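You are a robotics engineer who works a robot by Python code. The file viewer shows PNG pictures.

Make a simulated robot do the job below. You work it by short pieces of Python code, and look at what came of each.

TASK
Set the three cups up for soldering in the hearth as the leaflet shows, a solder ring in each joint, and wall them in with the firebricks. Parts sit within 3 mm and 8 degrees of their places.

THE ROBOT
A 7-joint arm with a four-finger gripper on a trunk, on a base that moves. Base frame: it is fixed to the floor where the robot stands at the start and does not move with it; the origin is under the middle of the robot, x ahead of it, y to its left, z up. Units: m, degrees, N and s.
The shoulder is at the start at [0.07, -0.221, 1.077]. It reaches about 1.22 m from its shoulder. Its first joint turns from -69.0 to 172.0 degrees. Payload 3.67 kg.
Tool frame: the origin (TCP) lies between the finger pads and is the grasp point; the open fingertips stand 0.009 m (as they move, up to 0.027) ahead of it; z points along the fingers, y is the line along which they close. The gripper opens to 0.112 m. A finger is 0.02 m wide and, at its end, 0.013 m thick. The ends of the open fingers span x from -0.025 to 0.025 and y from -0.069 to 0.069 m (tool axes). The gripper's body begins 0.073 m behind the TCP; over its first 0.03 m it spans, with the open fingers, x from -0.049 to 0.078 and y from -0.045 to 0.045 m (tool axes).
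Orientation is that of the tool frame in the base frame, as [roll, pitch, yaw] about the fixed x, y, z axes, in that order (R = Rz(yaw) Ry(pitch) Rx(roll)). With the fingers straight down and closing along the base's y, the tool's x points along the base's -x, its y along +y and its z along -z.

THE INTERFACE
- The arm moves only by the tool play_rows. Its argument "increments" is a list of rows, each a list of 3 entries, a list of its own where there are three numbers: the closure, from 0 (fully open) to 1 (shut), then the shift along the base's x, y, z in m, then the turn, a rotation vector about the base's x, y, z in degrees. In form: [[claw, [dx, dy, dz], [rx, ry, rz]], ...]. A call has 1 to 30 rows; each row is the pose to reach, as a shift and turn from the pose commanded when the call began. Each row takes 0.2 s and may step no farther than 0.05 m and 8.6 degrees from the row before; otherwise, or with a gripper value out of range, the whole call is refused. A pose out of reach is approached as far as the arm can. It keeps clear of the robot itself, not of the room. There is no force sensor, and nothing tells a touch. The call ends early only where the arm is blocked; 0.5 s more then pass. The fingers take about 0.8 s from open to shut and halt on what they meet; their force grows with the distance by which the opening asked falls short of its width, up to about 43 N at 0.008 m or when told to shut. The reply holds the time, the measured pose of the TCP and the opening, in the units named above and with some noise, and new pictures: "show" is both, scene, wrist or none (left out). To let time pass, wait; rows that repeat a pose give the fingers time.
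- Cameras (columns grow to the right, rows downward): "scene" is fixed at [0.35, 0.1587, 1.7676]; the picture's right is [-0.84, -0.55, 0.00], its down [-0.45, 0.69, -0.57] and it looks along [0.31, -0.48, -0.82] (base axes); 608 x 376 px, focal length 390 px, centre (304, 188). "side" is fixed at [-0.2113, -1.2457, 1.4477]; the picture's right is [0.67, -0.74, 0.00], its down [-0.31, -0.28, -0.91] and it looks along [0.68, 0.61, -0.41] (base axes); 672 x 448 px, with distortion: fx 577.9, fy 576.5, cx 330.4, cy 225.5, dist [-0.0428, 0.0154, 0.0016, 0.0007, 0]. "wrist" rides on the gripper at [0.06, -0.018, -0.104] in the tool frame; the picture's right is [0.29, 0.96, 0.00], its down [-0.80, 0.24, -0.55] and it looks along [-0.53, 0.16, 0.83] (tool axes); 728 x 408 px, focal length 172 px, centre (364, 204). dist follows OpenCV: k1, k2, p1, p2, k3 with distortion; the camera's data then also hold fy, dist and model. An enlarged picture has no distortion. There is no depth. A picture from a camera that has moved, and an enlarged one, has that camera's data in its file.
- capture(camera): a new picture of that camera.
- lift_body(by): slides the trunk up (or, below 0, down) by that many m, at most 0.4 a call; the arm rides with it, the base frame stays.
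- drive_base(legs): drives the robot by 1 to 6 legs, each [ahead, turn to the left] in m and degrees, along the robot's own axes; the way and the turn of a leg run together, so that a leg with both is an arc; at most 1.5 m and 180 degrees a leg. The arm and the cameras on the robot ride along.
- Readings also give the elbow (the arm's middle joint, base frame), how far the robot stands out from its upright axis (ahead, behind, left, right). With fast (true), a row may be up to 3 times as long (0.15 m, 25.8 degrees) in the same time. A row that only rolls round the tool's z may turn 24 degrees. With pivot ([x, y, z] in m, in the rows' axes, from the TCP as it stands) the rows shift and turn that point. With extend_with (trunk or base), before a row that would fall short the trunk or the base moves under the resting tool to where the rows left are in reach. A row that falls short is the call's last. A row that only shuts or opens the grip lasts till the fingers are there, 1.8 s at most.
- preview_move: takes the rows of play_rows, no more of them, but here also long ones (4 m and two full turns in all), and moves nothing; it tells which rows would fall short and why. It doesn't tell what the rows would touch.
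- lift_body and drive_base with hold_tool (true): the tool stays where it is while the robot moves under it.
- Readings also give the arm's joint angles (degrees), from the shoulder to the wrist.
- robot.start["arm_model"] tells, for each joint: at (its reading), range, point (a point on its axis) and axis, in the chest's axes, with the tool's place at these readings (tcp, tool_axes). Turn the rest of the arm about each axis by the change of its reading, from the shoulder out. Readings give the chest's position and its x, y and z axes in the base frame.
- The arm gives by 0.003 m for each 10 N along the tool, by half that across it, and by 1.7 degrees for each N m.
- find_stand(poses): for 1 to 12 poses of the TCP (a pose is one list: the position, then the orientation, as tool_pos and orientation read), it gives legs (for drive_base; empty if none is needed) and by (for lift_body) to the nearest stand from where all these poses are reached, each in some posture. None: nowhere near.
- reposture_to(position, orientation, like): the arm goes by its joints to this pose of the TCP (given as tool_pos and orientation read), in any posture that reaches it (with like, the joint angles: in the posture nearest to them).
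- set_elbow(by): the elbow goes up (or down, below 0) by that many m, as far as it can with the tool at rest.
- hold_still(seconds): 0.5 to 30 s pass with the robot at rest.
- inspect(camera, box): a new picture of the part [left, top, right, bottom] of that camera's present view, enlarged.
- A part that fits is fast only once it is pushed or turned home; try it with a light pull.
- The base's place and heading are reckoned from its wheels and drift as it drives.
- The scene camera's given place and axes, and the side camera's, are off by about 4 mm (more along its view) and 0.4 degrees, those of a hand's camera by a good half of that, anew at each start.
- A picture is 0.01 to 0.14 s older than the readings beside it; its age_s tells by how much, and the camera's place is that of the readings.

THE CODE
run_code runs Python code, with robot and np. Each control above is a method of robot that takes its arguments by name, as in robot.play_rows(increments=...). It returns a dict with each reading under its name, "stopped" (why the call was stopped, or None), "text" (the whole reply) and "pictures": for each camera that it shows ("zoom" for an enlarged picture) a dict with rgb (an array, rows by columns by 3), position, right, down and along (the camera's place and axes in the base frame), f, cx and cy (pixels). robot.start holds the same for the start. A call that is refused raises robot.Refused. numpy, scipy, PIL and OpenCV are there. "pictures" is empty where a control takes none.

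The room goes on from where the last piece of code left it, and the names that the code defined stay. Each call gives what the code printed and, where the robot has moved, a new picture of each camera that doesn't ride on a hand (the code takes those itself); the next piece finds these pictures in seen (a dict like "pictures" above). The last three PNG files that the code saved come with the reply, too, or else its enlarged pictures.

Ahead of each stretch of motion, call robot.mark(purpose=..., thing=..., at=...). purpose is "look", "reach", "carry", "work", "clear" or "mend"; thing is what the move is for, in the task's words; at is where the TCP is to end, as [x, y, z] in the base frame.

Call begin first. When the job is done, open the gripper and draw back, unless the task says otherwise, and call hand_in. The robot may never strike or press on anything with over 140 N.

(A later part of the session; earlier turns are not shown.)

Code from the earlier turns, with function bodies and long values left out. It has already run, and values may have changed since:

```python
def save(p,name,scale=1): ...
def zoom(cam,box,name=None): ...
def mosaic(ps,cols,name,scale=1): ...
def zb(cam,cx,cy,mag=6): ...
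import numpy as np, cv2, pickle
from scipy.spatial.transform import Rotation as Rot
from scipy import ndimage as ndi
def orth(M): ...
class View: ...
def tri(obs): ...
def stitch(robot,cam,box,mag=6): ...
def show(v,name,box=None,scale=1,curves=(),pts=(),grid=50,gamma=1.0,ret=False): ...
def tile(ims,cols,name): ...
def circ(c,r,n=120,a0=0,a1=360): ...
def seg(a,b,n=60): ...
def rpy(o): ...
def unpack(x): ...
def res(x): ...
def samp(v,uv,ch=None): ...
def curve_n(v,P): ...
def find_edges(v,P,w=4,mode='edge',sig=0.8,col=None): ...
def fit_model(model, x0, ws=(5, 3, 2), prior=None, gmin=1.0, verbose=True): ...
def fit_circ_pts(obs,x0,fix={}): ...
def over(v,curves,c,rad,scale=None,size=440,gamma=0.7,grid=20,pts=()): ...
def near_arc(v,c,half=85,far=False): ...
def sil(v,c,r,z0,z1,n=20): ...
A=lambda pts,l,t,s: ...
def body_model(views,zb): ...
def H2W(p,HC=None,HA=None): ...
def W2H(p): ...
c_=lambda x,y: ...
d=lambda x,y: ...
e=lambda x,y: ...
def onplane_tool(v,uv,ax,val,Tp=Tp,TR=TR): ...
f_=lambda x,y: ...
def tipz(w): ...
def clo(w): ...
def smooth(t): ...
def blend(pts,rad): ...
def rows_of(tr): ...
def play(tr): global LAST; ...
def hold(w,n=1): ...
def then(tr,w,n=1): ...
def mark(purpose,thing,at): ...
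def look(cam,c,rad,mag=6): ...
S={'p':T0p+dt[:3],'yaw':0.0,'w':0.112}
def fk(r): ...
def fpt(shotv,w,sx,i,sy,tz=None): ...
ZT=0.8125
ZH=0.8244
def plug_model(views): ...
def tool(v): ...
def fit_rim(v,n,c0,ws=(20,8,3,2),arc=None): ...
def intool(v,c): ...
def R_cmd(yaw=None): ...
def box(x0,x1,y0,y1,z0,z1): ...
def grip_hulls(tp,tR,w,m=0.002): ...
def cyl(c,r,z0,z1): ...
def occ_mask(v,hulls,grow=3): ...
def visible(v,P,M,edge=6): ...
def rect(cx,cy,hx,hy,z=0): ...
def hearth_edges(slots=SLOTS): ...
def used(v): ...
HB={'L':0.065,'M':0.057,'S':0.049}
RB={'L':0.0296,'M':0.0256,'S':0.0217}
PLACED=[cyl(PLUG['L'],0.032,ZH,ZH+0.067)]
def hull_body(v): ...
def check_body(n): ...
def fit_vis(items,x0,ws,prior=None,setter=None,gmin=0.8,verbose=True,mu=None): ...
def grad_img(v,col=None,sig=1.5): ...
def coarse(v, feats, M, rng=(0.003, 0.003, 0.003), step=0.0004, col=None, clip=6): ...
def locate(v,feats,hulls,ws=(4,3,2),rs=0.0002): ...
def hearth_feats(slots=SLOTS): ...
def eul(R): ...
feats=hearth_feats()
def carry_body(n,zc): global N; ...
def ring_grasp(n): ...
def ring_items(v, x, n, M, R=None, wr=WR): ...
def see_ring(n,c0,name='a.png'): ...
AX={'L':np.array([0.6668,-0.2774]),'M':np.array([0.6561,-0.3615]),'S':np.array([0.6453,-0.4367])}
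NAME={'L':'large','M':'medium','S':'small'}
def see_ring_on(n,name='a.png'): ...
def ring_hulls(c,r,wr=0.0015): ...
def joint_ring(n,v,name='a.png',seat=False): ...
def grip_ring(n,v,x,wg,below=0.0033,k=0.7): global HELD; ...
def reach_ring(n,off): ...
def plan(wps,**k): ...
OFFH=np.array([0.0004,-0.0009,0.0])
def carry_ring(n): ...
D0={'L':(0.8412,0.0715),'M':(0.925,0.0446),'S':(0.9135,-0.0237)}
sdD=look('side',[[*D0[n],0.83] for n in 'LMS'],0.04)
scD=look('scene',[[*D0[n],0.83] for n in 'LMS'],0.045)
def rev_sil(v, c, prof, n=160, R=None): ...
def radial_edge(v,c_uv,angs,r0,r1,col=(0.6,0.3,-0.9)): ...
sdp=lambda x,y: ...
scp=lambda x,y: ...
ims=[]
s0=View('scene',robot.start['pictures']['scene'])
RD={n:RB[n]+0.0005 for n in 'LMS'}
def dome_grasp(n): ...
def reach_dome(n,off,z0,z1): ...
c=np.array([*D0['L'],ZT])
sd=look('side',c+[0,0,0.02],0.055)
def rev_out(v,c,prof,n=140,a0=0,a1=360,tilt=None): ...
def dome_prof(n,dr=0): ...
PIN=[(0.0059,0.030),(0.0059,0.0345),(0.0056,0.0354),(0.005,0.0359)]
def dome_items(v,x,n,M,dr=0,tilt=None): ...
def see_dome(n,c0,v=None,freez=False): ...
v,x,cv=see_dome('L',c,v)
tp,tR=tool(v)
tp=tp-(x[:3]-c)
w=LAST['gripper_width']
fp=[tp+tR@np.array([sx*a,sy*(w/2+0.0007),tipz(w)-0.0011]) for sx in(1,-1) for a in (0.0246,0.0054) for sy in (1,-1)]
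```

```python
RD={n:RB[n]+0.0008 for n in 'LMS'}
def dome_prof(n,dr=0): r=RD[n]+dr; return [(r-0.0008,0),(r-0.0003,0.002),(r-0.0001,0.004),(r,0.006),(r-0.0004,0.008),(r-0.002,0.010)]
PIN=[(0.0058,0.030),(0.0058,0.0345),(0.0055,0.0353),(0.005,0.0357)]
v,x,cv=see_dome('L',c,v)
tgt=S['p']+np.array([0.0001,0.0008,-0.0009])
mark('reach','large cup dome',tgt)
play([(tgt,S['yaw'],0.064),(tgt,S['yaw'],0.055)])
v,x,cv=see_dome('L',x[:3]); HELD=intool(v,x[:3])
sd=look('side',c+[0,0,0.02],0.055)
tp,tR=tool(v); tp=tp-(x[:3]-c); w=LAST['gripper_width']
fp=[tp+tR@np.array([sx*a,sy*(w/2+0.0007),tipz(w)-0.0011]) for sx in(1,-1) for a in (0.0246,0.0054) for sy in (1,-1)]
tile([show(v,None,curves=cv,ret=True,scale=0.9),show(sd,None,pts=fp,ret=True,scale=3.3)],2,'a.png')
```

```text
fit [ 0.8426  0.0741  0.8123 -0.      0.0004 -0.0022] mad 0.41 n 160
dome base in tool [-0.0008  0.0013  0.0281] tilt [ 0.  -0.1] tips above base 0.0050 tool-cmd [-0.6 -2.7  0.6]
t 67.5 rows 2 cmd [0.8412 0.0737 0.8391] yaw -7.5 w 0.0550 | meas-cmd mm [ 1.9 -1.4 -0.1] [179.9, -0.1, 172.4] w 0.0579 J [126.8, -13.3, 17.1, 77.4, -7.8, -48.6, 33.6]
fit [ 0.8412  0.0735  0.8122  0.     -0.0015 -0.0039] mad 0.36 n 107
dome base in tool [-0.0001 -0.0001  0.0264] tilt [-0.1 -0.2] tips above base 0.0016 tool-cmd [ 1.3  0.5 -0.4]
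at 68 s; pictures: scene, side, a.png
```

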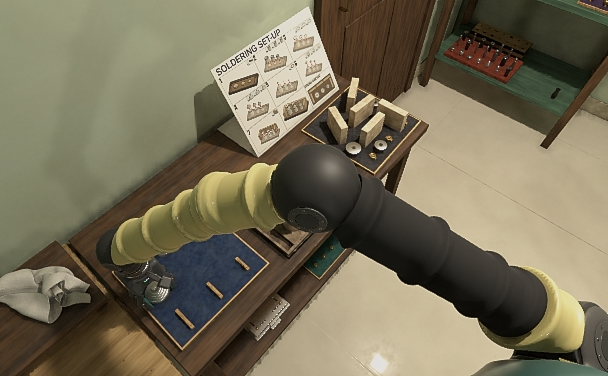

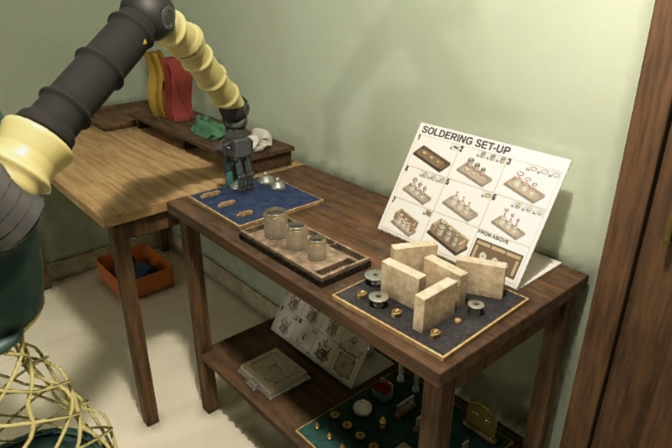

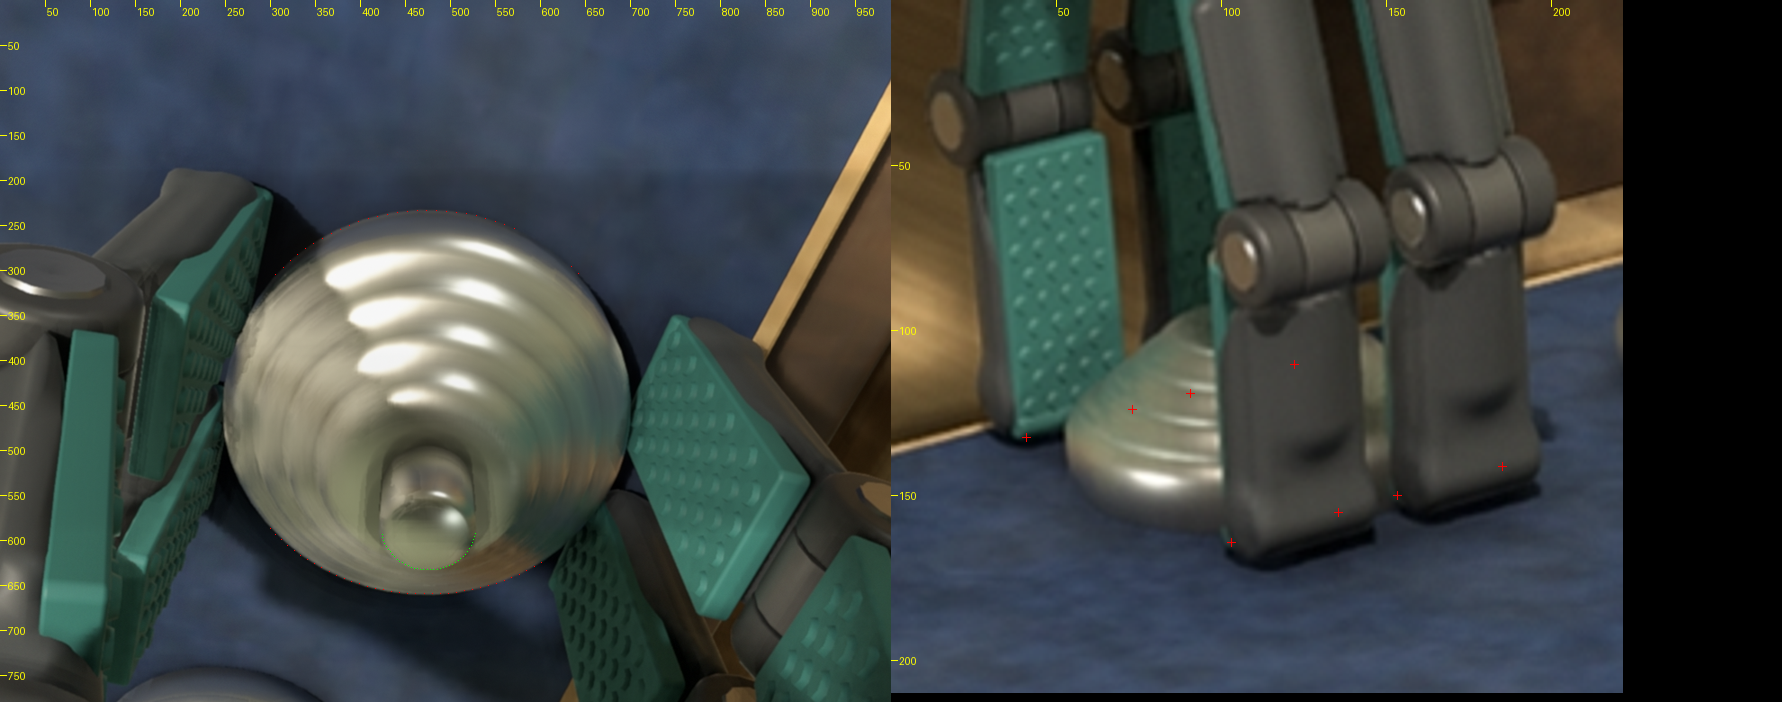

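```python
def carry_dome(n,ztop):
    tgt=np.array([*AX[n],ZH+HB[n]+0.005])-R_cmd()@HELD-OFFH
    mark('carry',NAME[n]+' cup dome',tgt-[0,0,0.011])
    zt=max(tgt[2]+0.04,ztop+0.027+0.02)
    play(plan([np.r_[S['p'][:2],zt-0.005],np.r_[tgt[:2],zt],tgt],rad=[0.05,0.025],v1=0.004,v0=0.009))
def ring_on(v,n,c,M,half=80):
    it=ring_items(v,c,n,M)[0]; P=it[1]; p,_=v.pose(); d=(p-c)[:2]; d/=np.linalg.norm(d)
    u=(P-c)[:,:2]; ok=(u@d)/np.linalg.norm(u,axis=1)>np.cos(np.radians(half))
    a0=np.arctan2(d[1],d[0]); an=(np.arctan2(u[:,1],u[:,0])-a0+np.pi)%(2*np.pi)-np.pi; o=np.argsort(an); o=o[ok[o]]
    return (v,P[o])+it[2:]
def joint_dome(n,name='a.png'):
    v=stitch(robot,'wrist',[200,40,500,260]); w=LAST['gripper_width']
    def hulls(v):
        tp,tR=tool(v); c=tp+tR@HELD
        return grip_hulls(tp,tR,w)+[cyl(c,RD[n]+0.002,c[2]-0.001,c[2]+0.012),cyl(c,0.012,c[2],c[2]+0.038)]+PLACED
    locate(v,feats,hulls); e0=v.extra.copy(); cvh=used(v); Mh=occ_mask(v,hulls(v),8)
    tp,tR=tool(v); c0=tp+tR@HELD; hs=grip_hulls(tp,tR,w,0.001); M=occ_mask(v,hs,4)
    c1=np.array([*AX[n],ZH+HB[n]]); sd=look('side',c1+[0,0,0.003],0.05); ps,_=sd.pose()
    front=[h for h in hs if (h.mean(0)-tp)@tR[:,1]*np.sign((ps-tp)@tR[:,1])>0.005]
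    Ms=occ_mask(sd,front,3); Md=Ms|occ_mask(sd,[cyl(c0,RD[n],c0[2],c0[2]+0.01)],2)
    def st(x): v.extra=e0+np.r_[v.R0@x[:3],0,0,0]
    def items(x):
        cd=c0+x[:3]+x[3:6]; cb=np.r_[x[8:10],c1[2]]
        return dome_items(v,cd,n,M,0,x[6:8])+[(v,f[0],f[1],Mh) for f in feats]+[(sd,rev_out(sd,cd,dome_prof(n),80,*near_arc(sd,cd,100),tilt=x[6:8]),'edge',Ms)]+[(sd,q,'edge',Md) for q in sil(sd,cb,RB[n],c1[2]-0.035,c1[2]-0.011,30)]
    x=fit_vis(items,np.r_[0,0,0,0,0,0,0,0,AX[n]],(4,3,2,1.5),prior=[.001]*3+[.0003]*3+[.004]*2+[.0002]*2,setter=st)
    cd=c0+x[:3]+x[3:6]; cb=np.r_[x[8:10],c1[2]]
    print('rim-dome mm',((cb-cd)*1000).round(2),'dome in tool',intool(v,cd),'tilt',np.degrees(x[6:8]).round(1),'axis',cb[:2],'tool-cmd',((tool(v)[0]-S['p'])*1000).round(1))
    tile([show(v,None,box=(500,300,1500,1200),curves=used(v),ret=True,scale=0.8),show(sd,None,curves=used(sd),ret=True,scale=2.8)],2,name)
    return cd,cb
PLACED=[cyl(AX[n],RB[n]+0.003,ZH,ZH+HB[n]+0.002) for n in 'LMS']
carry_dome('L',0.889)
cd,cb=joint_dome('L')
```

```text
t 72.0 rows 20 cmd [ 0.6661 -0.2766  0.9208] yaw -7.5 w 0.0550 | meas-cmd mm [-0.1 -0.  -0.8] [179.9, -0.1, 172.4] w 0.0579 J [150.5, 12.0, 2.1, 114.5, -19.1, -37.3, 19.0]
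fit [-0.0016  0.0003  0.0017 -0.      0.0003 -0.0006] mad 0.28 n 201
fit [-0.     -0.      0.0001  0.     -0.0001 -0.      0.0021 -0.0002  0.6665 -0.2776] mad 0.24 n 399
rim-dome mm [-0.69 -1.12 -3.94] dome in tool [-0.0001 -0.0002  0.0264] tilt [ 0.1 -0. ] axis [ 0.6665 -0.2776] tool-cmd [ 0.9  0.3 -1. ]
at 72 s; pictures: scene, side, a.png
```

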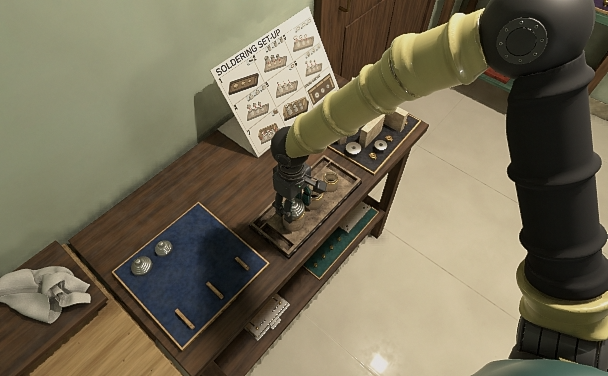

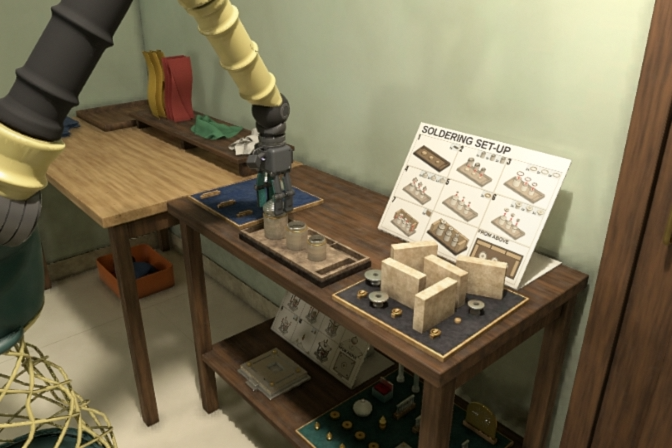

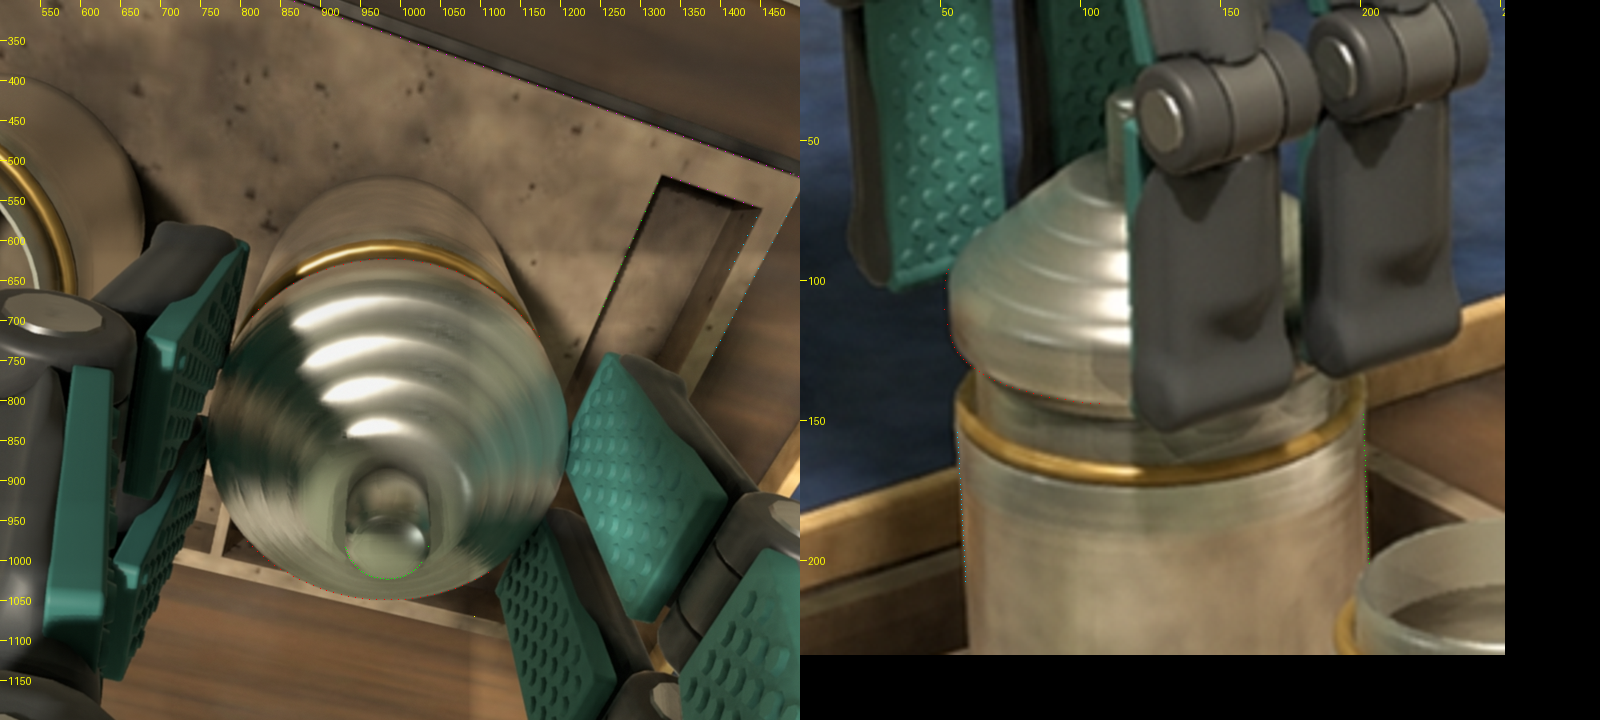

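```python
def lower(tgt,n=6):
    p0=S['p'].copy(); t=np.arange(1,n+1)/n
    return play([(np.r_[p0[:2]+(tgt[:2]-p0[:2])*min(1,a*2.5),p0[2]+(tgt[2]-p0[2])*smooth(a)],S['yaw'],S['w']) for a in t])
tgt=S['p']+np.array([-0.0001,-0.0001,-0.0110])
mark('carry','large cup dome',tgt)
lower(tgt)
cd,cb=joint_dome('L')
```

```text
t 73.4 rows 6 cmd [ 0.666  -0.2767  0.9098] yaw -7.5 w 0.0550 | meas-cmd mm [ 1.6 -0.7  1.1] [179.9, -0.1, 172.4] w 0.0579 J [149.7, 11.9, 2.0, 114.7, -19.2, -36.3, 19.0]
fit [ 0.001   0.001   0.0004 -0.      0.0003 -0.0006] mad 0.28 n 192
fit [ 0.      0.0001 -0.0002  0.0002 -0.0001 -0.0002  0.0028 -0.0022  0.6665 -0.2775] mad 0.25 n 378
rim-dome mm [-0.4  -0.32  5.1 ] dome in tool [-0.0002 -0.0002  0.0266] tilt [ 0.2 -0.1] axis [ 0.6665 -0.2775] tool-cmd [ 0.6 -0.4  1.1]
at 73 s; pictures: scene, side, a.png
```

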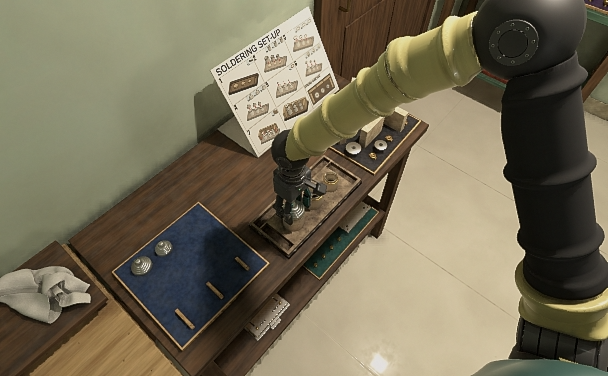

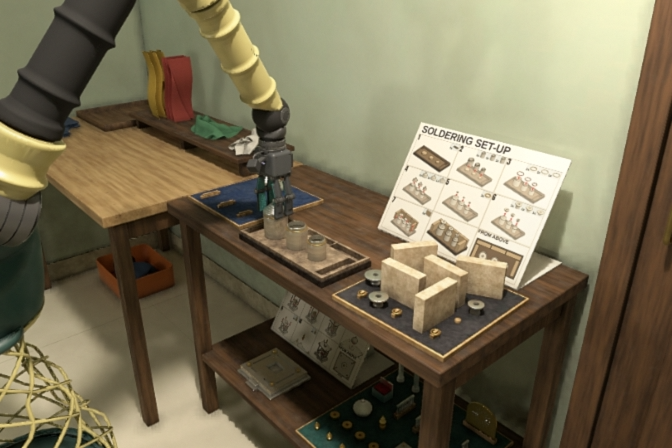

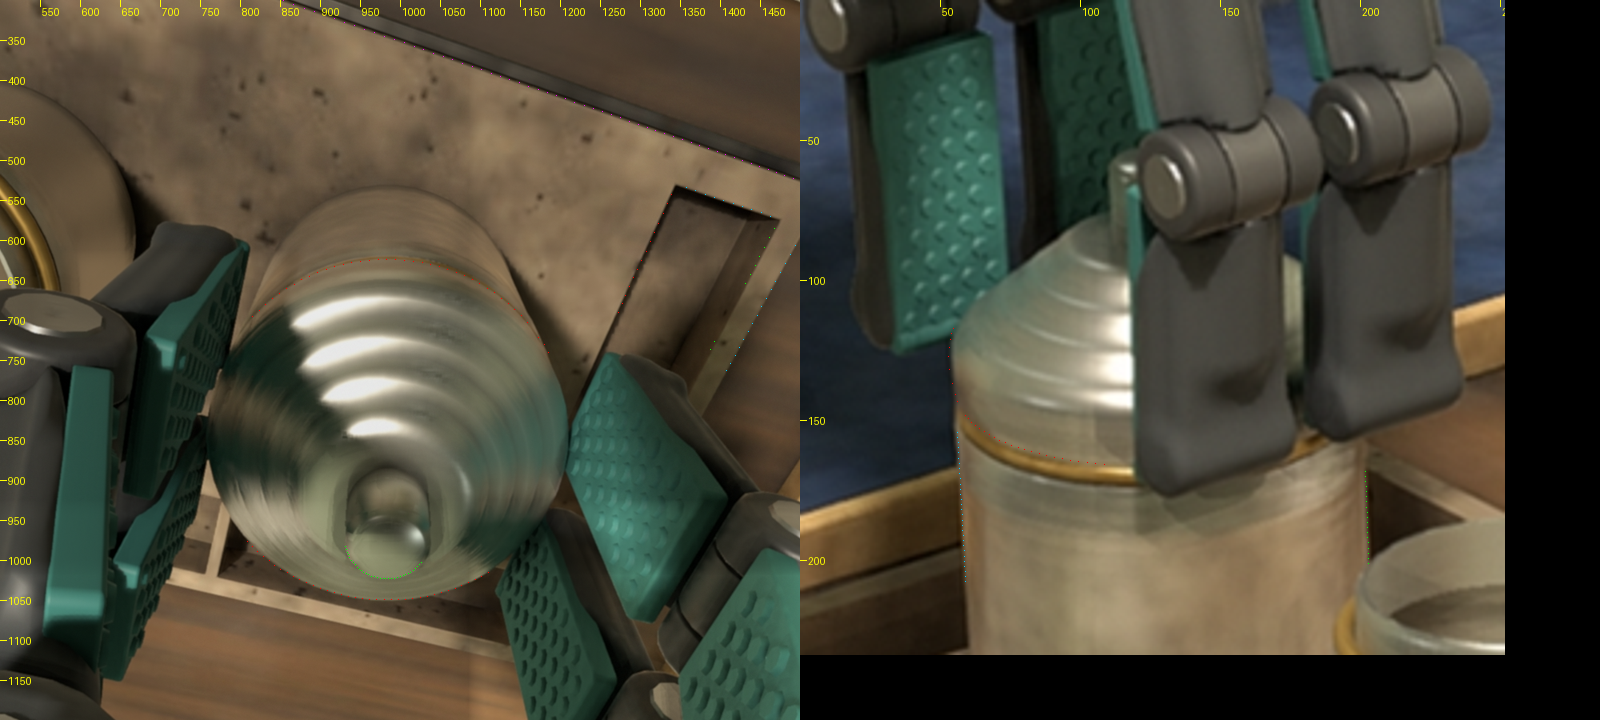

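```python
mark('clear','large cup dome',S['p']+[0,0,0.05])
play(hold(0.068,1))
def dome_grasp(n):
    w=2*np.sqrt(RB[n]**2-0.005**2)-0.0005
    return np.array([*D0[n],ZT+0.0020+tipz(w)]),w
def reach_dome(n,off,z0,z1,margin=0.011):
    g,wg=dome_grasp(n); p0=S['p'].copy()
    mark('reach',NAME[n]+' cup dome',g)
    play(plan([np.r_[p0[:2],z0],np.r_[g[:2]-off[:2],z1],g-off+[0,0,0.0005]],w=wg+margin,rad=[0.025,0.04],v1=0.004))
    c=np.array([*D0[n],ZT]); v,x,cv=see_dome(n,c); show(v,'a.png',scale=0.9,curves=cv)
    return wg,v,x
wg,v,x=reach_dome('M',np.array([0.0003,-0.0016,0.0002]),0.98,0.92,0.0105)
sd=look('side',[*AX['L'],0.89],0.05); show(sd,'b.png',scale=2.5)
```

```text
t 74.0 rows 1 cmd [ 0.666  -0.2767  0.9098] yaw -7.5 w 0.0680 | meas-cmd mm [ 1.3 -0.4  0.7] [179.9, -0.1, 172.4] w 0.0675 J [149.7, 11.9, 2.0, 114.7, -19.1, -36.3, 19.0]
t 78.3 rows 20 cmd [0.9253 0.0461 0.8405] yaw -7.5 w 0.0602 | meas-cmd mm [1.2 0.4 0.3] [179.8, -0.1, 172.4] w 0.0602 J [118.8, -11.6, 14.8, 61.4, -8.8, -57.2, 29.6]
fit [ 0.9262  0.0465  0.8123  0.     -0.0039 -0.0082] mad 0.36 n 162
dome base in tool [-0.0007 -0.      0.0286] tilt [-0.2 -0.5] tips above base 0.0040 tool-cmd [-0.4 -1.5  0.6]
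at 78 s; pictures: scene, side, a.png, b.png
```

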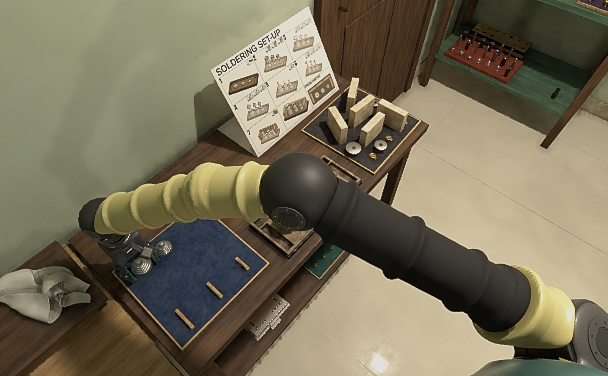

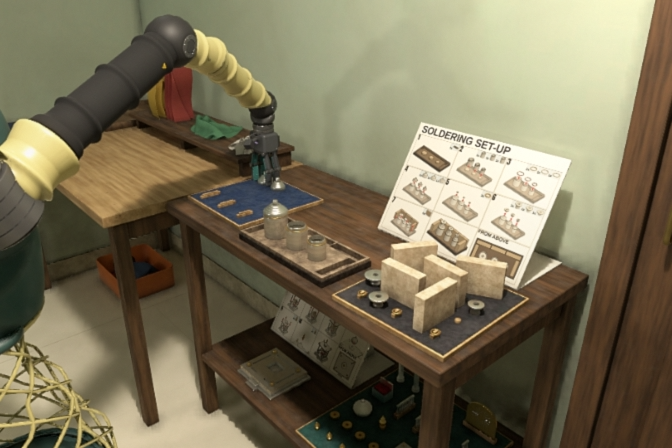

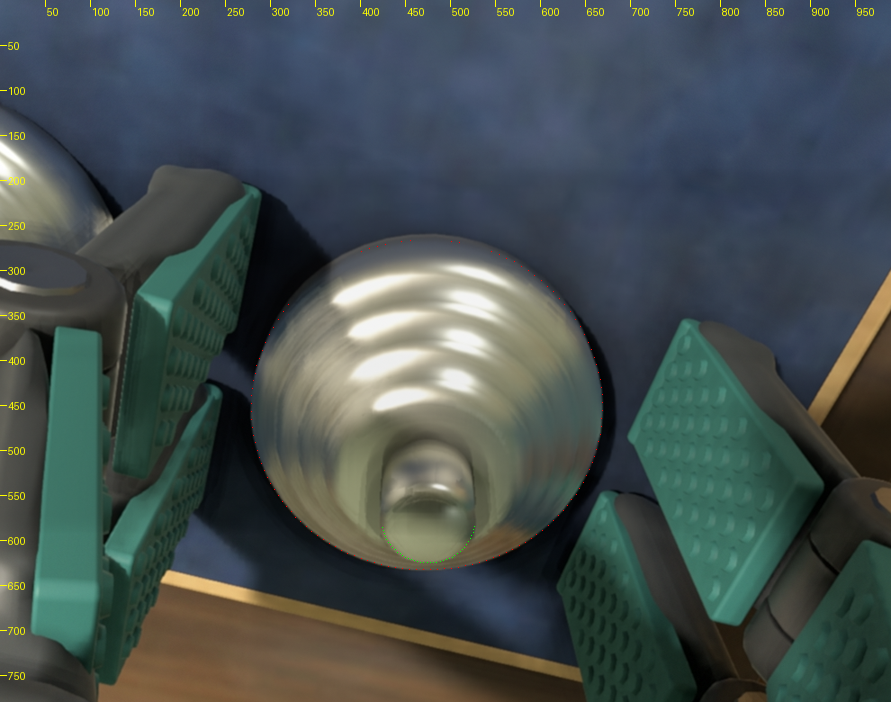

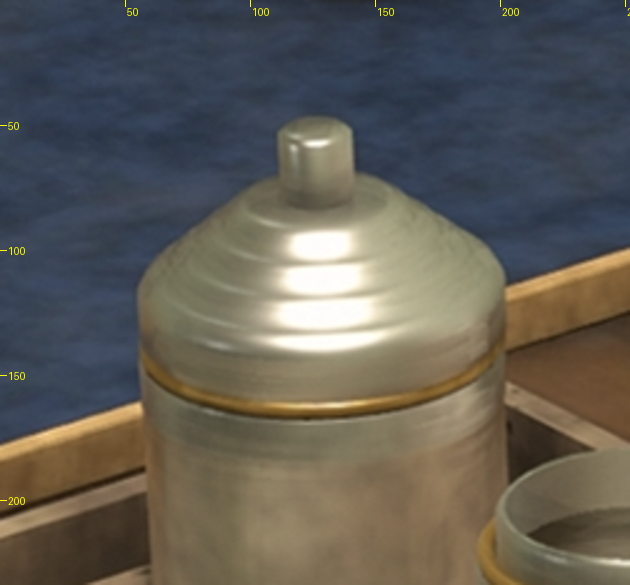

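```python
RD={n:RB[n]+0.0005 for n in 'LMS'}
def dome_prof(n,dr=0): r=RD[n]+dr; return [(r-0.0002,0),(r,0.001),(r,0.004),(r,0.007),(r-0.0002,0.0088),(r-0.002,0.011)]
cL=fit_vis(lambda x:[(sd,rev_out(sd,x,dome_prof('L'),80,*near_arc(sd,x,110)),'edge',None),(sd,rev_out(sd,x,PIN,40,*near_arc(sd,x,100,True)),'edge',None)],[*AX['L'],ZH+0.059],(3,2),prior=[.0003,.0003,1]); print('L dome base over shoulder',cL[2]-(ZH+0.056))
show(sd,'c.png',scale=3,curves=used(sd))
def grip_dome(n,v,x,wg,above=0.0022,k=0.6):
    global HELD
    e=intool(v,x[:3])-np.array([0,0,tipz(wg)+above]); d=R_cmd()@e*k
    tgt=S['p']+d; print('corr mm',(d*1000).round(1))
    mark('reach',NAME[n]+' cup dome',tgt)
    play([(tgt,S['yaw'],wg+0.005),(tgt,S['yaw'],wg-0.004)])
    v,x,cv=see_dome(n,x[:3]); HELD=intool(v,x[:3]); show(v,'b.png',curves=cv,scale=0.7)
    assert abs(LAST['gripper_width']-wg)<0.0015 and 0.0005<HELD[2]-tipz(wg)<0.005 and np.abs(x[4:]).max()<0.05
v,x,cv=see_dome('M',np.array([*D0['M'],ZT]),v)
grip_dome('M',v,x,wg)
PLACED[0]=cyl(AX['L'],0.033,ZH,ZH+0.08); PLACED.append(cyl(AX['L'],0.012,ZH,ZH+0.097))
OFFH=np.array([0.0005,-0.0007,0.0])
carry_dome('M',0.921)
cd,cb=joint_dome('M')
```

```text
fit [ 0.6667 -0.2778  0.8828] mad 0.90 n 110
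L dome base over shoulder 0.002380631639435804
fit [ 0.9256  0.0464  0.8125 -0.     -0.0058  0.0012] mad 0.31 n 178
dome base in tool [-0.0002 -0.0002  0.0284] tilt [-0.3  0.1] tips above base 0.0038 tool-cmd [ 0.1 -1.4  0.4]
corr mm [ 0.1 -0.1 -0.3]
t 79.6 rows 2 cmd [0.9254 0.0459 0.8402] yaw -7.5 w 0.0457 | meas-cmd mm [ 2.4 -0.8 -0.5] [179.9, -0.1, 172.4] w 0.0504 J [118.8, -11.6, 14.8, 61.4, -8.8, -57.2, 29.6]
fit [ 0.9254  0.0456  0.8126 -0.     -0.0043 -0.0007] mad 0.25 n 123
dome base in tool [-0.0002 -0.0001  0.0278] tilt [-0.2 -0. ] tips above base 0.0021 tool-cmd [-0.1  0.6  0. ]
t 84.7 rows 23 cmd [ 0.6554 -0.3605  0.9142] yaw -7.5 w 0.0457 | meas-cmd mm [ 1.5  0.1 -0.1] [179.8, -0.1, 172.4] w 0.0504 J [151.7, 17.8, -3.8, 114.2, -22.5, -37.6, 13.8]
fit [-0.0012  0.001   0.0006  0.      0.0003 -0.0005] mad 0.34 n 339
fit [ 0.      0.0001  0.0001 -0.     -0.      0.0001  0.0042  0.0011  0.656  -0.3612] mad 0.25 n 513
rim-dome mm [-0.48 -0.41 -5.62] dome in tool [-0.0002 -0.0001  0.0277] tilt [0.2 0.1] axis [ 0.656  -0.3612] tool-cmd [ 0.8 -0.2  0.5]
at 85 s; pictures: scene, side, c.png, b.png, a.png
```

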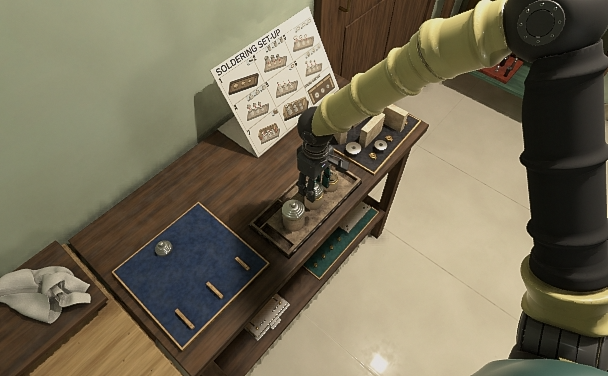

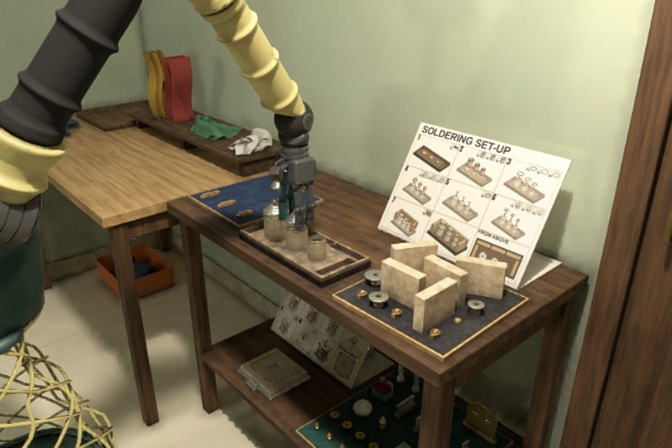

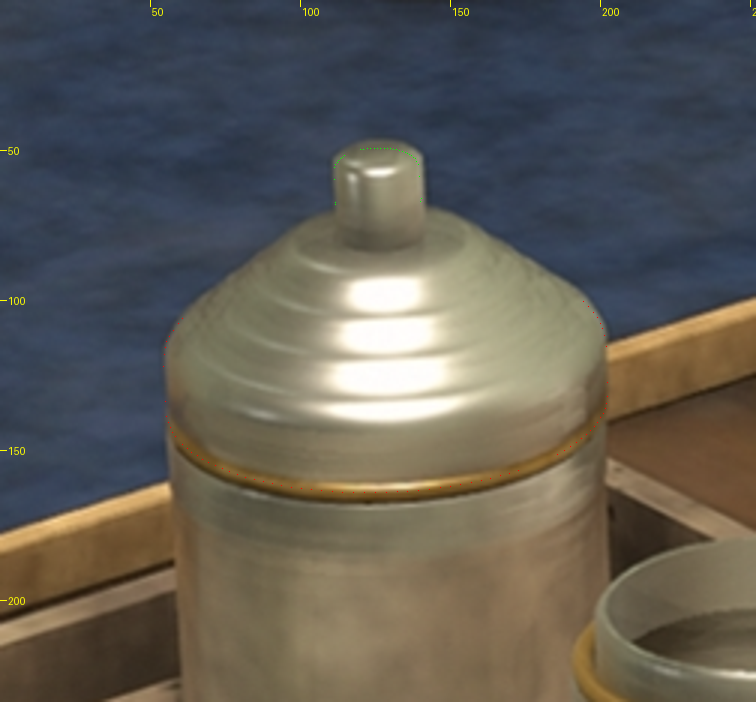

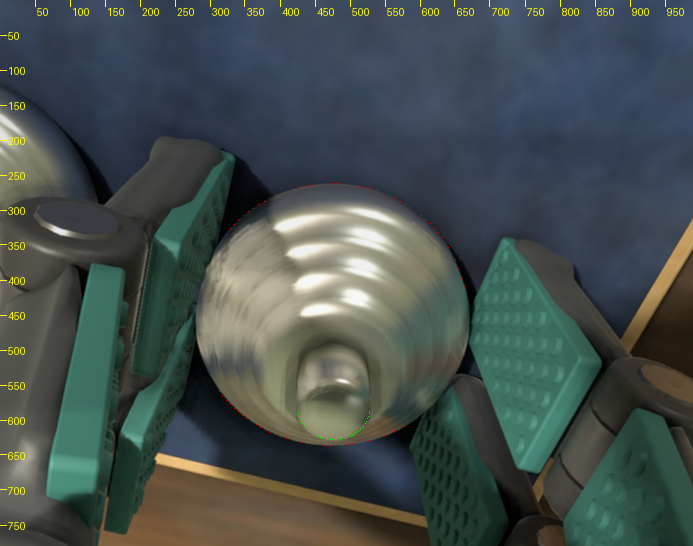

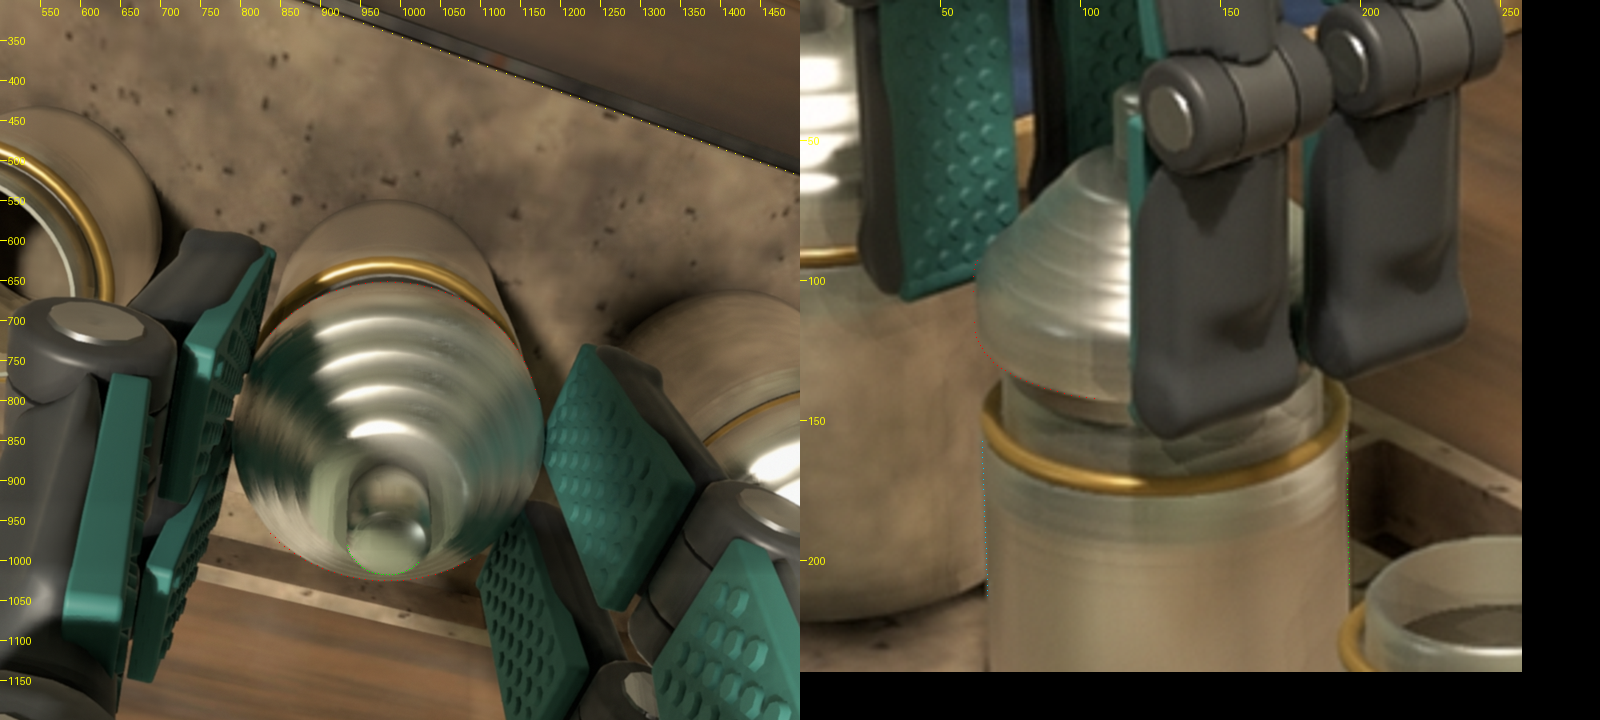

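```python
tgt=S['p']+np.array([-0.0002,0.0,-0.0110])
mark('carry','medium cup dome',tgt)
lower(tgt,5)
cd,cb=joint_dome('M')
```

```text
t 86.0 rows 5 cmd [ 0.6552 -0.3605  0.9032] yaw -7.5 w 0.0457 | meas-cmd mm [ 1.  -1.1  0.6] [179.8, -0.1, 172.4] w 0.0504 J [150.7, 17.7, -3.9, 114.3, -22.6, -36.5, 13.9]
fit [ 0.0002  0.0003  0.0009 -0.0001 -0.0003  0.0004] mad 0.27 n 277
fit [ 0.      0.0003  0.0002  0.     -0.     -0.0001  0.0046  0.0038  0.656  -0.3612] mad 0.22 n 467
rim-dome mm [-0.15 -0.67  6.11] dome in tool [-0.0003 -0.0001  0.0279] tilt [0.3 0.2] axis [ 0.656  -0.3612] tool-cmd [0.6 0.1 0. ]
at 86 s; pictures: scene, side, a.png
```

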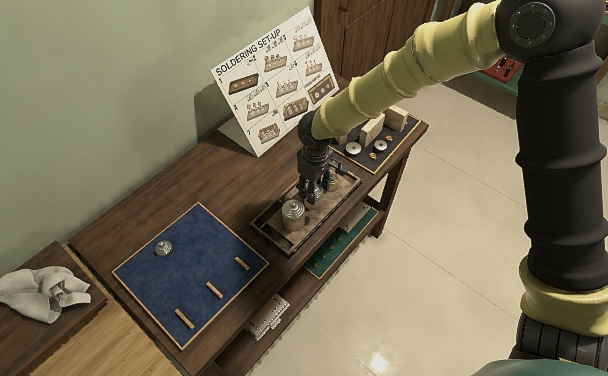

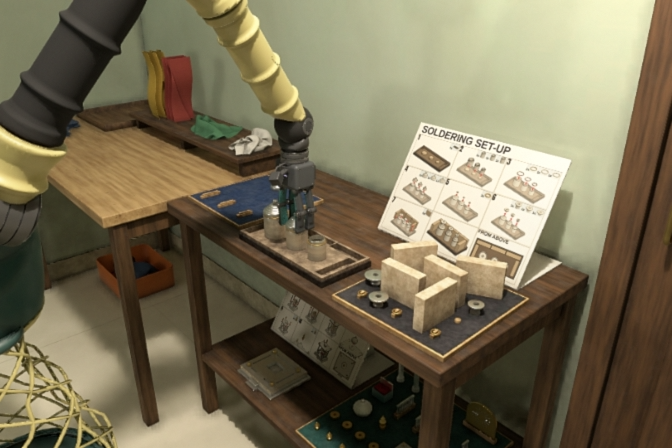

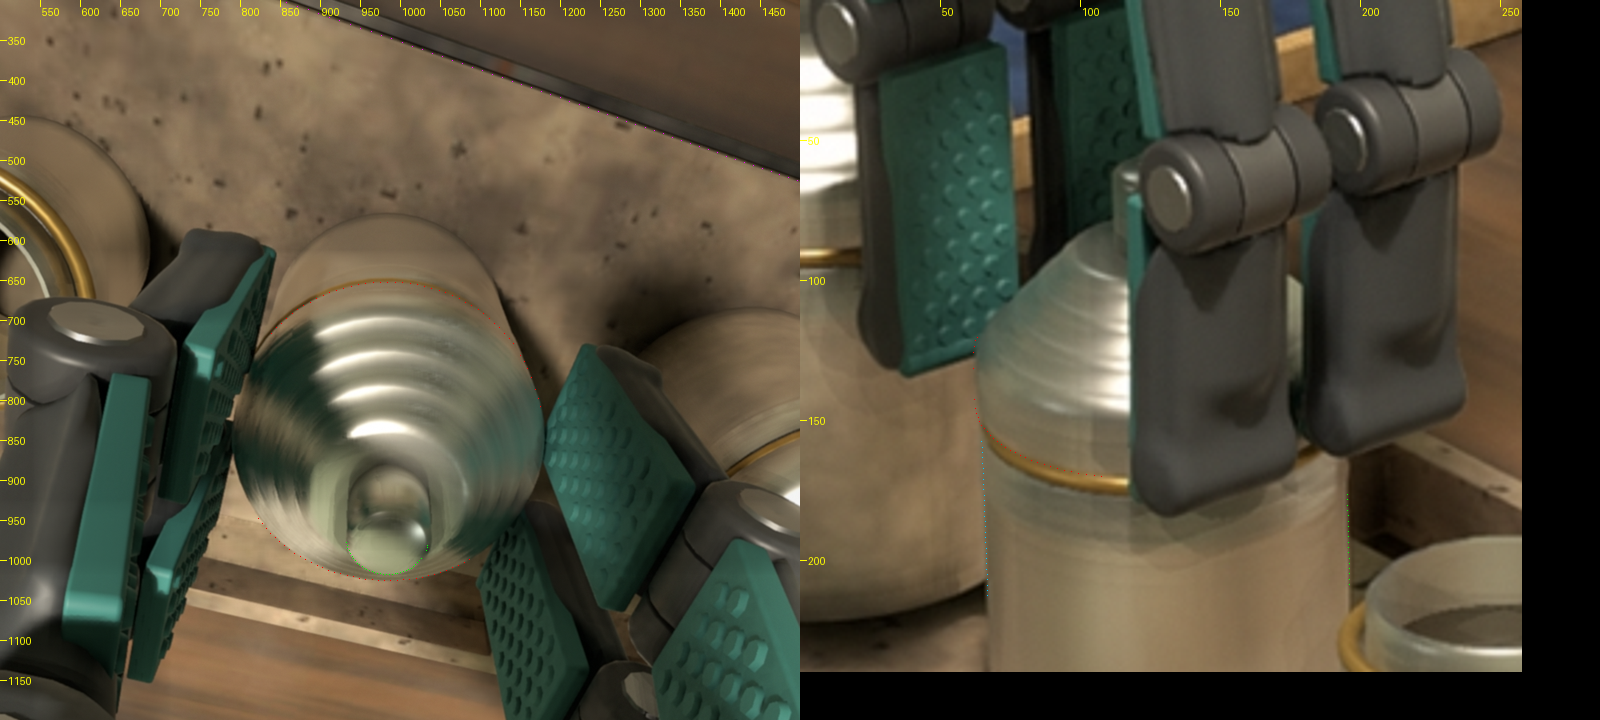

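```python
mark('clear','medium cup dome',S['p']+[0,0,0.05])
play(hold(0.059,1))
PLACED[1]=cyl(AX['M'],0.029,ZH,ZH+0.072); PLACED.append(cyl(AX['M'],0.012,ZH,ZH+0.089))
wg,v,x=reach_dome('S',np.array([0.0002,-0.0013,0.0003]),0.98,0.93,0.011)
grip_dome('S',v,x,wg)
AX['S']=np.array([0.6456,-0.4359]); OFFH=np.array([0.0005,-0.0005,0.0])
carry_dome('S',0.915)
cd,cb=joint_dome('S')
```

```text
t 86.6 rows 1 cmd [ 0.6552 -0.3605  0.9032] yaw -7.5 w 0.0590 | meas-cmd mm [ 0.7 -0.6  0.2] [179.8, -0.1, 172.4] w 0.0587 J [150.7, 17.7, -3.9, 114.4, -22.6, -36.4, 13.9]
t 91.3 rows 21 cmd [ 0.9128 -0.0217  0.8409] yaw -7.5 w 0.0527 | meas-cmd mm [ 0.9 -0.9 -0.6] [-180.0, -0.1, 172.3] w 0.0525 J [121.5, -6.5, 14.4, 68.6, -11.0, -53.9, 27.4]
fit [ 0.9135 -0.023   0.8134 -0.     -0.0032  0.0016] mad 0.53 n 164
dome base in tool [-0.0017  0.0008  0.0279] tilt [-0.2  0.1] tips above base 0.0024 tool-cmd [-1.6 -1.9 -0.6]
corr mm [1.1 0.4 0.4]
t 92.0 rows 2 cmd [ 0.9139 -0.0214  0.8413] yaw -7.5 w 0.0377 | meas-cmd mm [ 0.9 -1.1 -1.2] [-179.9, -0.2, 172.3] w 0.0425 J [121.4, -6.6, 14.4, 68.2, -11.0, -54.2, 27.3]
fit [ 0.9137 -0.0216  0.8128 -0.      0.0012  0.002 ] mad 0.26 n 115
dome base in tool [-0.0003 -0.0001  0.0284] tilt [0.1 0.1] tips above base 0.0022 tool-cmd [-0.6 -1.4  0.5]
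t 97.1 rows 23 cmd [ 0.6448 -0.4352  0.9068] yaw -7.5 w 0.0377 | meas-cmd mm [ 0.7 -1.7  0.7] [-180.0, -0.2, 172.3] w 0.0425 J [152.7, 23.0, -8.9, 112.4, -25.8, -39.0, 9.3]
fit [-0.0012 -0.0003  0.0028 -0.     -0.0001  0.0001] mad 0.14 n 165
fit [ 0.     -0.0001 -0.0003 -0.      0.     -0.     -0.0003  0.0046  0.6456 -0.4359] mad 0.24 n 354
rim-dome mm [-0.41  1.37 -2.98] dome in tool [-0.0003 -0.0001  0.0284] tilt [-0.   0.3] axis [ 0.6456 -0.4359] tool-cmd [ 1.1 -1.9 -2. ]
at 97 s; pictures: scene, side, b.png, a.png
```

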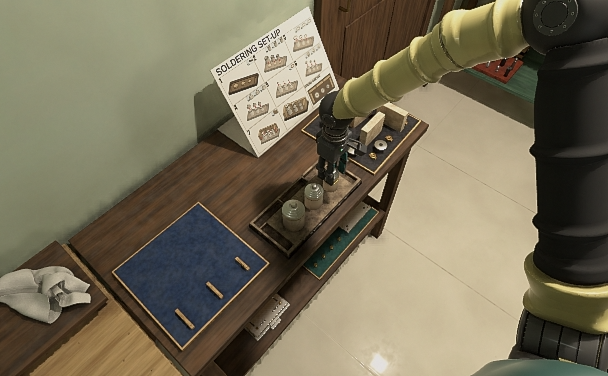

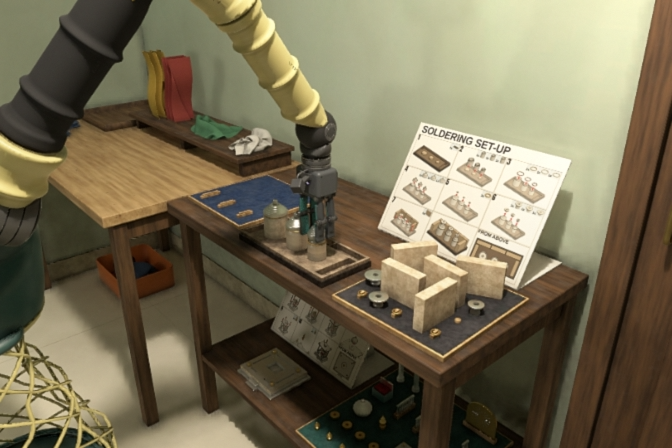

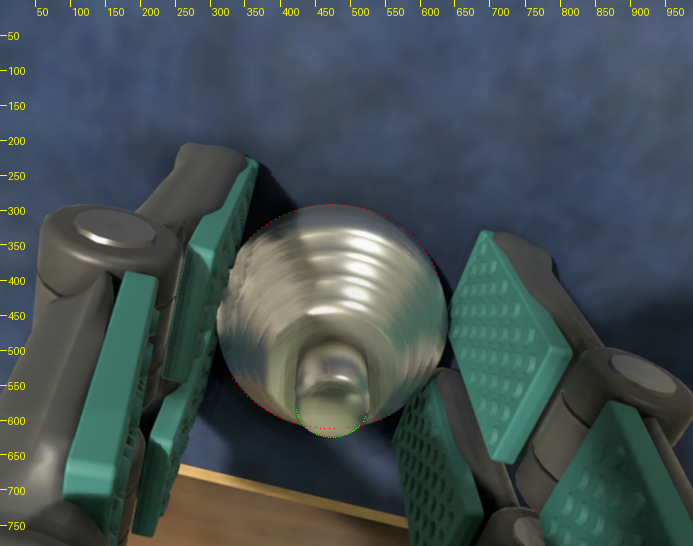

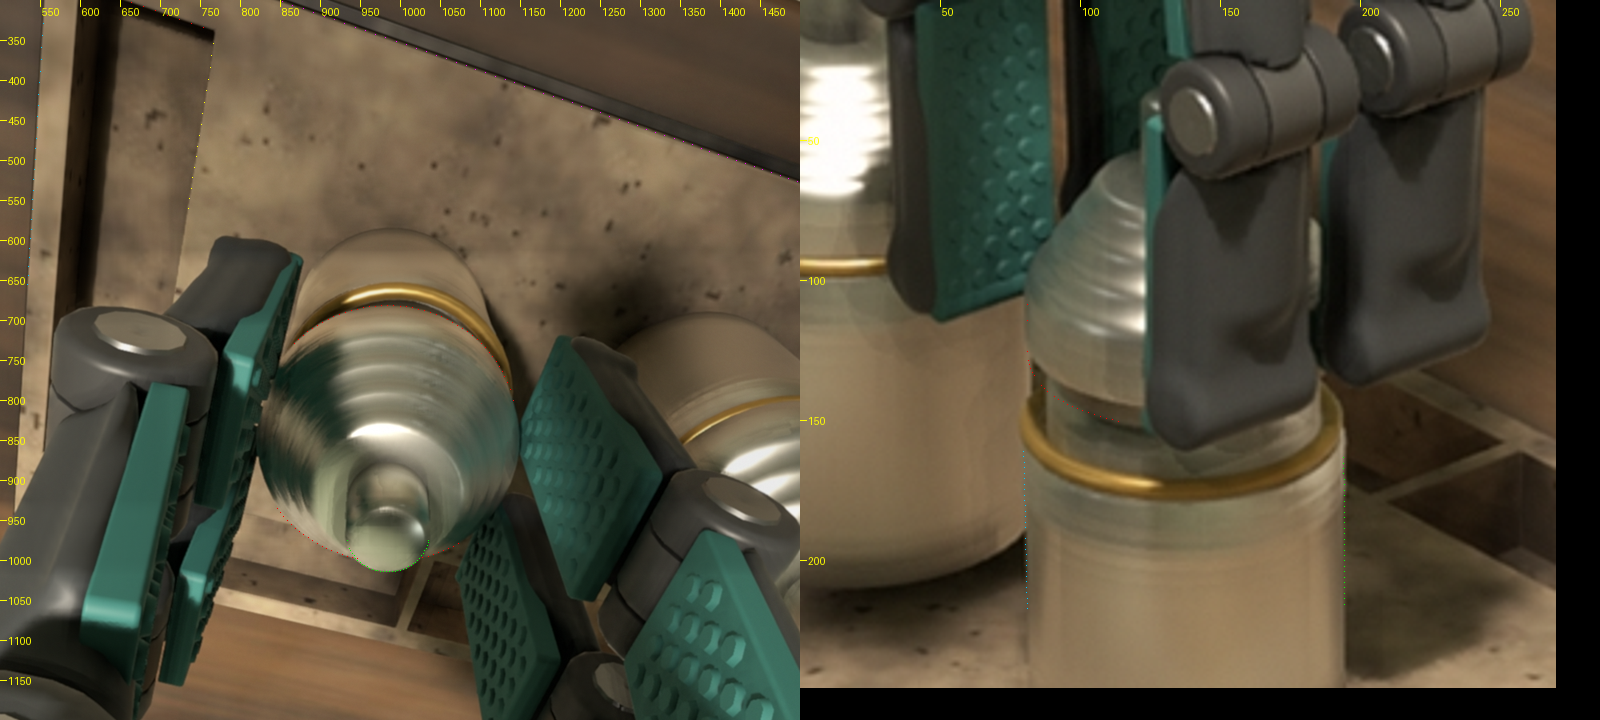

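```python
def joint_dome(n,name='a.png',ringvis=True):
    v=stitch(robot,'wrist',[200,40,500,260]); w=LAST['gripper_width']
    def hulls(v):
        tp,tR=tool(v); c=tp+tR@HELD
        return grip_hulls(tp,tR,w)+[cyl(c,RD[n]+0.002,c[2]-0.001,c[2]+0.012),cyl(c,0.012,c[2],c[2]+0.038)]+PLACED
    locate(v,feats,hulls); Mh=occ_mask(v,hulls(v),8)
    tp,tR=tool(v); dz=S['p'][2]+0.0003-tp[2]; p,_=v.pose(); u=p-np.r_[(AX[n]+[-0.03,-0.03]),ZH]; u/=u[2]
    v.extra=v.extra+np.r_[v.R0@(u*dz),0,0,0]; e0=v.extra.copy()
    tp,tR=tool(v); c0=tp+tR@HELD; hs=grip_hulls(tp,tR,w,0.001); M=occ_mask(v,hs,4)
    c1=np.array([*AX[n],ZH+HB[n]]); sd=look('side',c1+[0,0,0.003],0.05); ps,_=sd.pose()
    front=[h for h in hs if (h.mean(0)-tp)@tR[:,1]*np.sign((ps-tp)@tR[:,1])>0.005]
    Ms=occ_mask(sd,front,3); Md=Ms|occ_mask(sd,[cyl(c0,RD[n],c0[2],c0[2]+0.01)],2)
    def st(x): v.extra=e0+np.r_[v.R0@x[:3],0,0,0]
    def items(x):
        cd=c0+x[:3]+x[3:6]; cb=np.r_[x[8:10],c1[2]]
        return dome_items(v,cd,n,M,0,x[6:8])+[(v,f[0][::3],f[1],Mh) for f in feats if len(f[0])>8]+[(v,circ([*cb[:2],ZH],RB[n],60,*near_arc(v,cb,55)),'edge',M)]+[(sd,rev_out(sd,cd,dome_prof(n),160,*near_arc(sd,cd,100),tilt=x[6:8]),'+',Ms)]+[(sd,q,'edge',Md) for q in sil(sd,cb,RB[n],c1[2]-0.035,c1[2]-0.011,30)]
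    x=fit_vis(items,np.r_[0,0,0,0,0,0,0,0,AX[n]],(4,3,2,1.5),prior=[.001]*3+[.0002]*3+[.004]*2+[.0002]*2,setter=st)
    cd=c0+x[:3]+x[3:6]; cb=np.r_[x[8:10],c1[2]]
    print('rim-dome mm',((cb-cd)*1000).round(2),'dome in tool',intool(v,cd),'tilt',np.degrees(x[6:8]).round(1),'axis',cb[:2],'tool-cmd',((tool(v)[0]-S['p'])*1000).round(1))
    tile([show(v,None,box=(500,300,1500,1200),curves=used(v),ret=True,scale=0.8),show(sd,None,curves=used(sd),ret=True,scale=2.8)],2,name)
    return cd,cb
cd,cb=joint_dome('S')
```

```text
fit [-0.0012 -0.0004  0.0029 -0.     -0.0001  0.0002] mad 0.18 n 165
fit [ 0.0004  0.0006  0.0002 -0.      0.      0.     -0.0003  0.0043  0.646  -0.4356] mad 0.25 n 334
rim-dome mm [ 0.    0.83 -5.54] dome in tool [-0.0003 -0.0001  0.0284] tilt [-0.   0.2] axis [ 0.646  -0.4356] tool-cmd [ 1.1 -1.   0.5]
at 97 s; pictures: a.png
```

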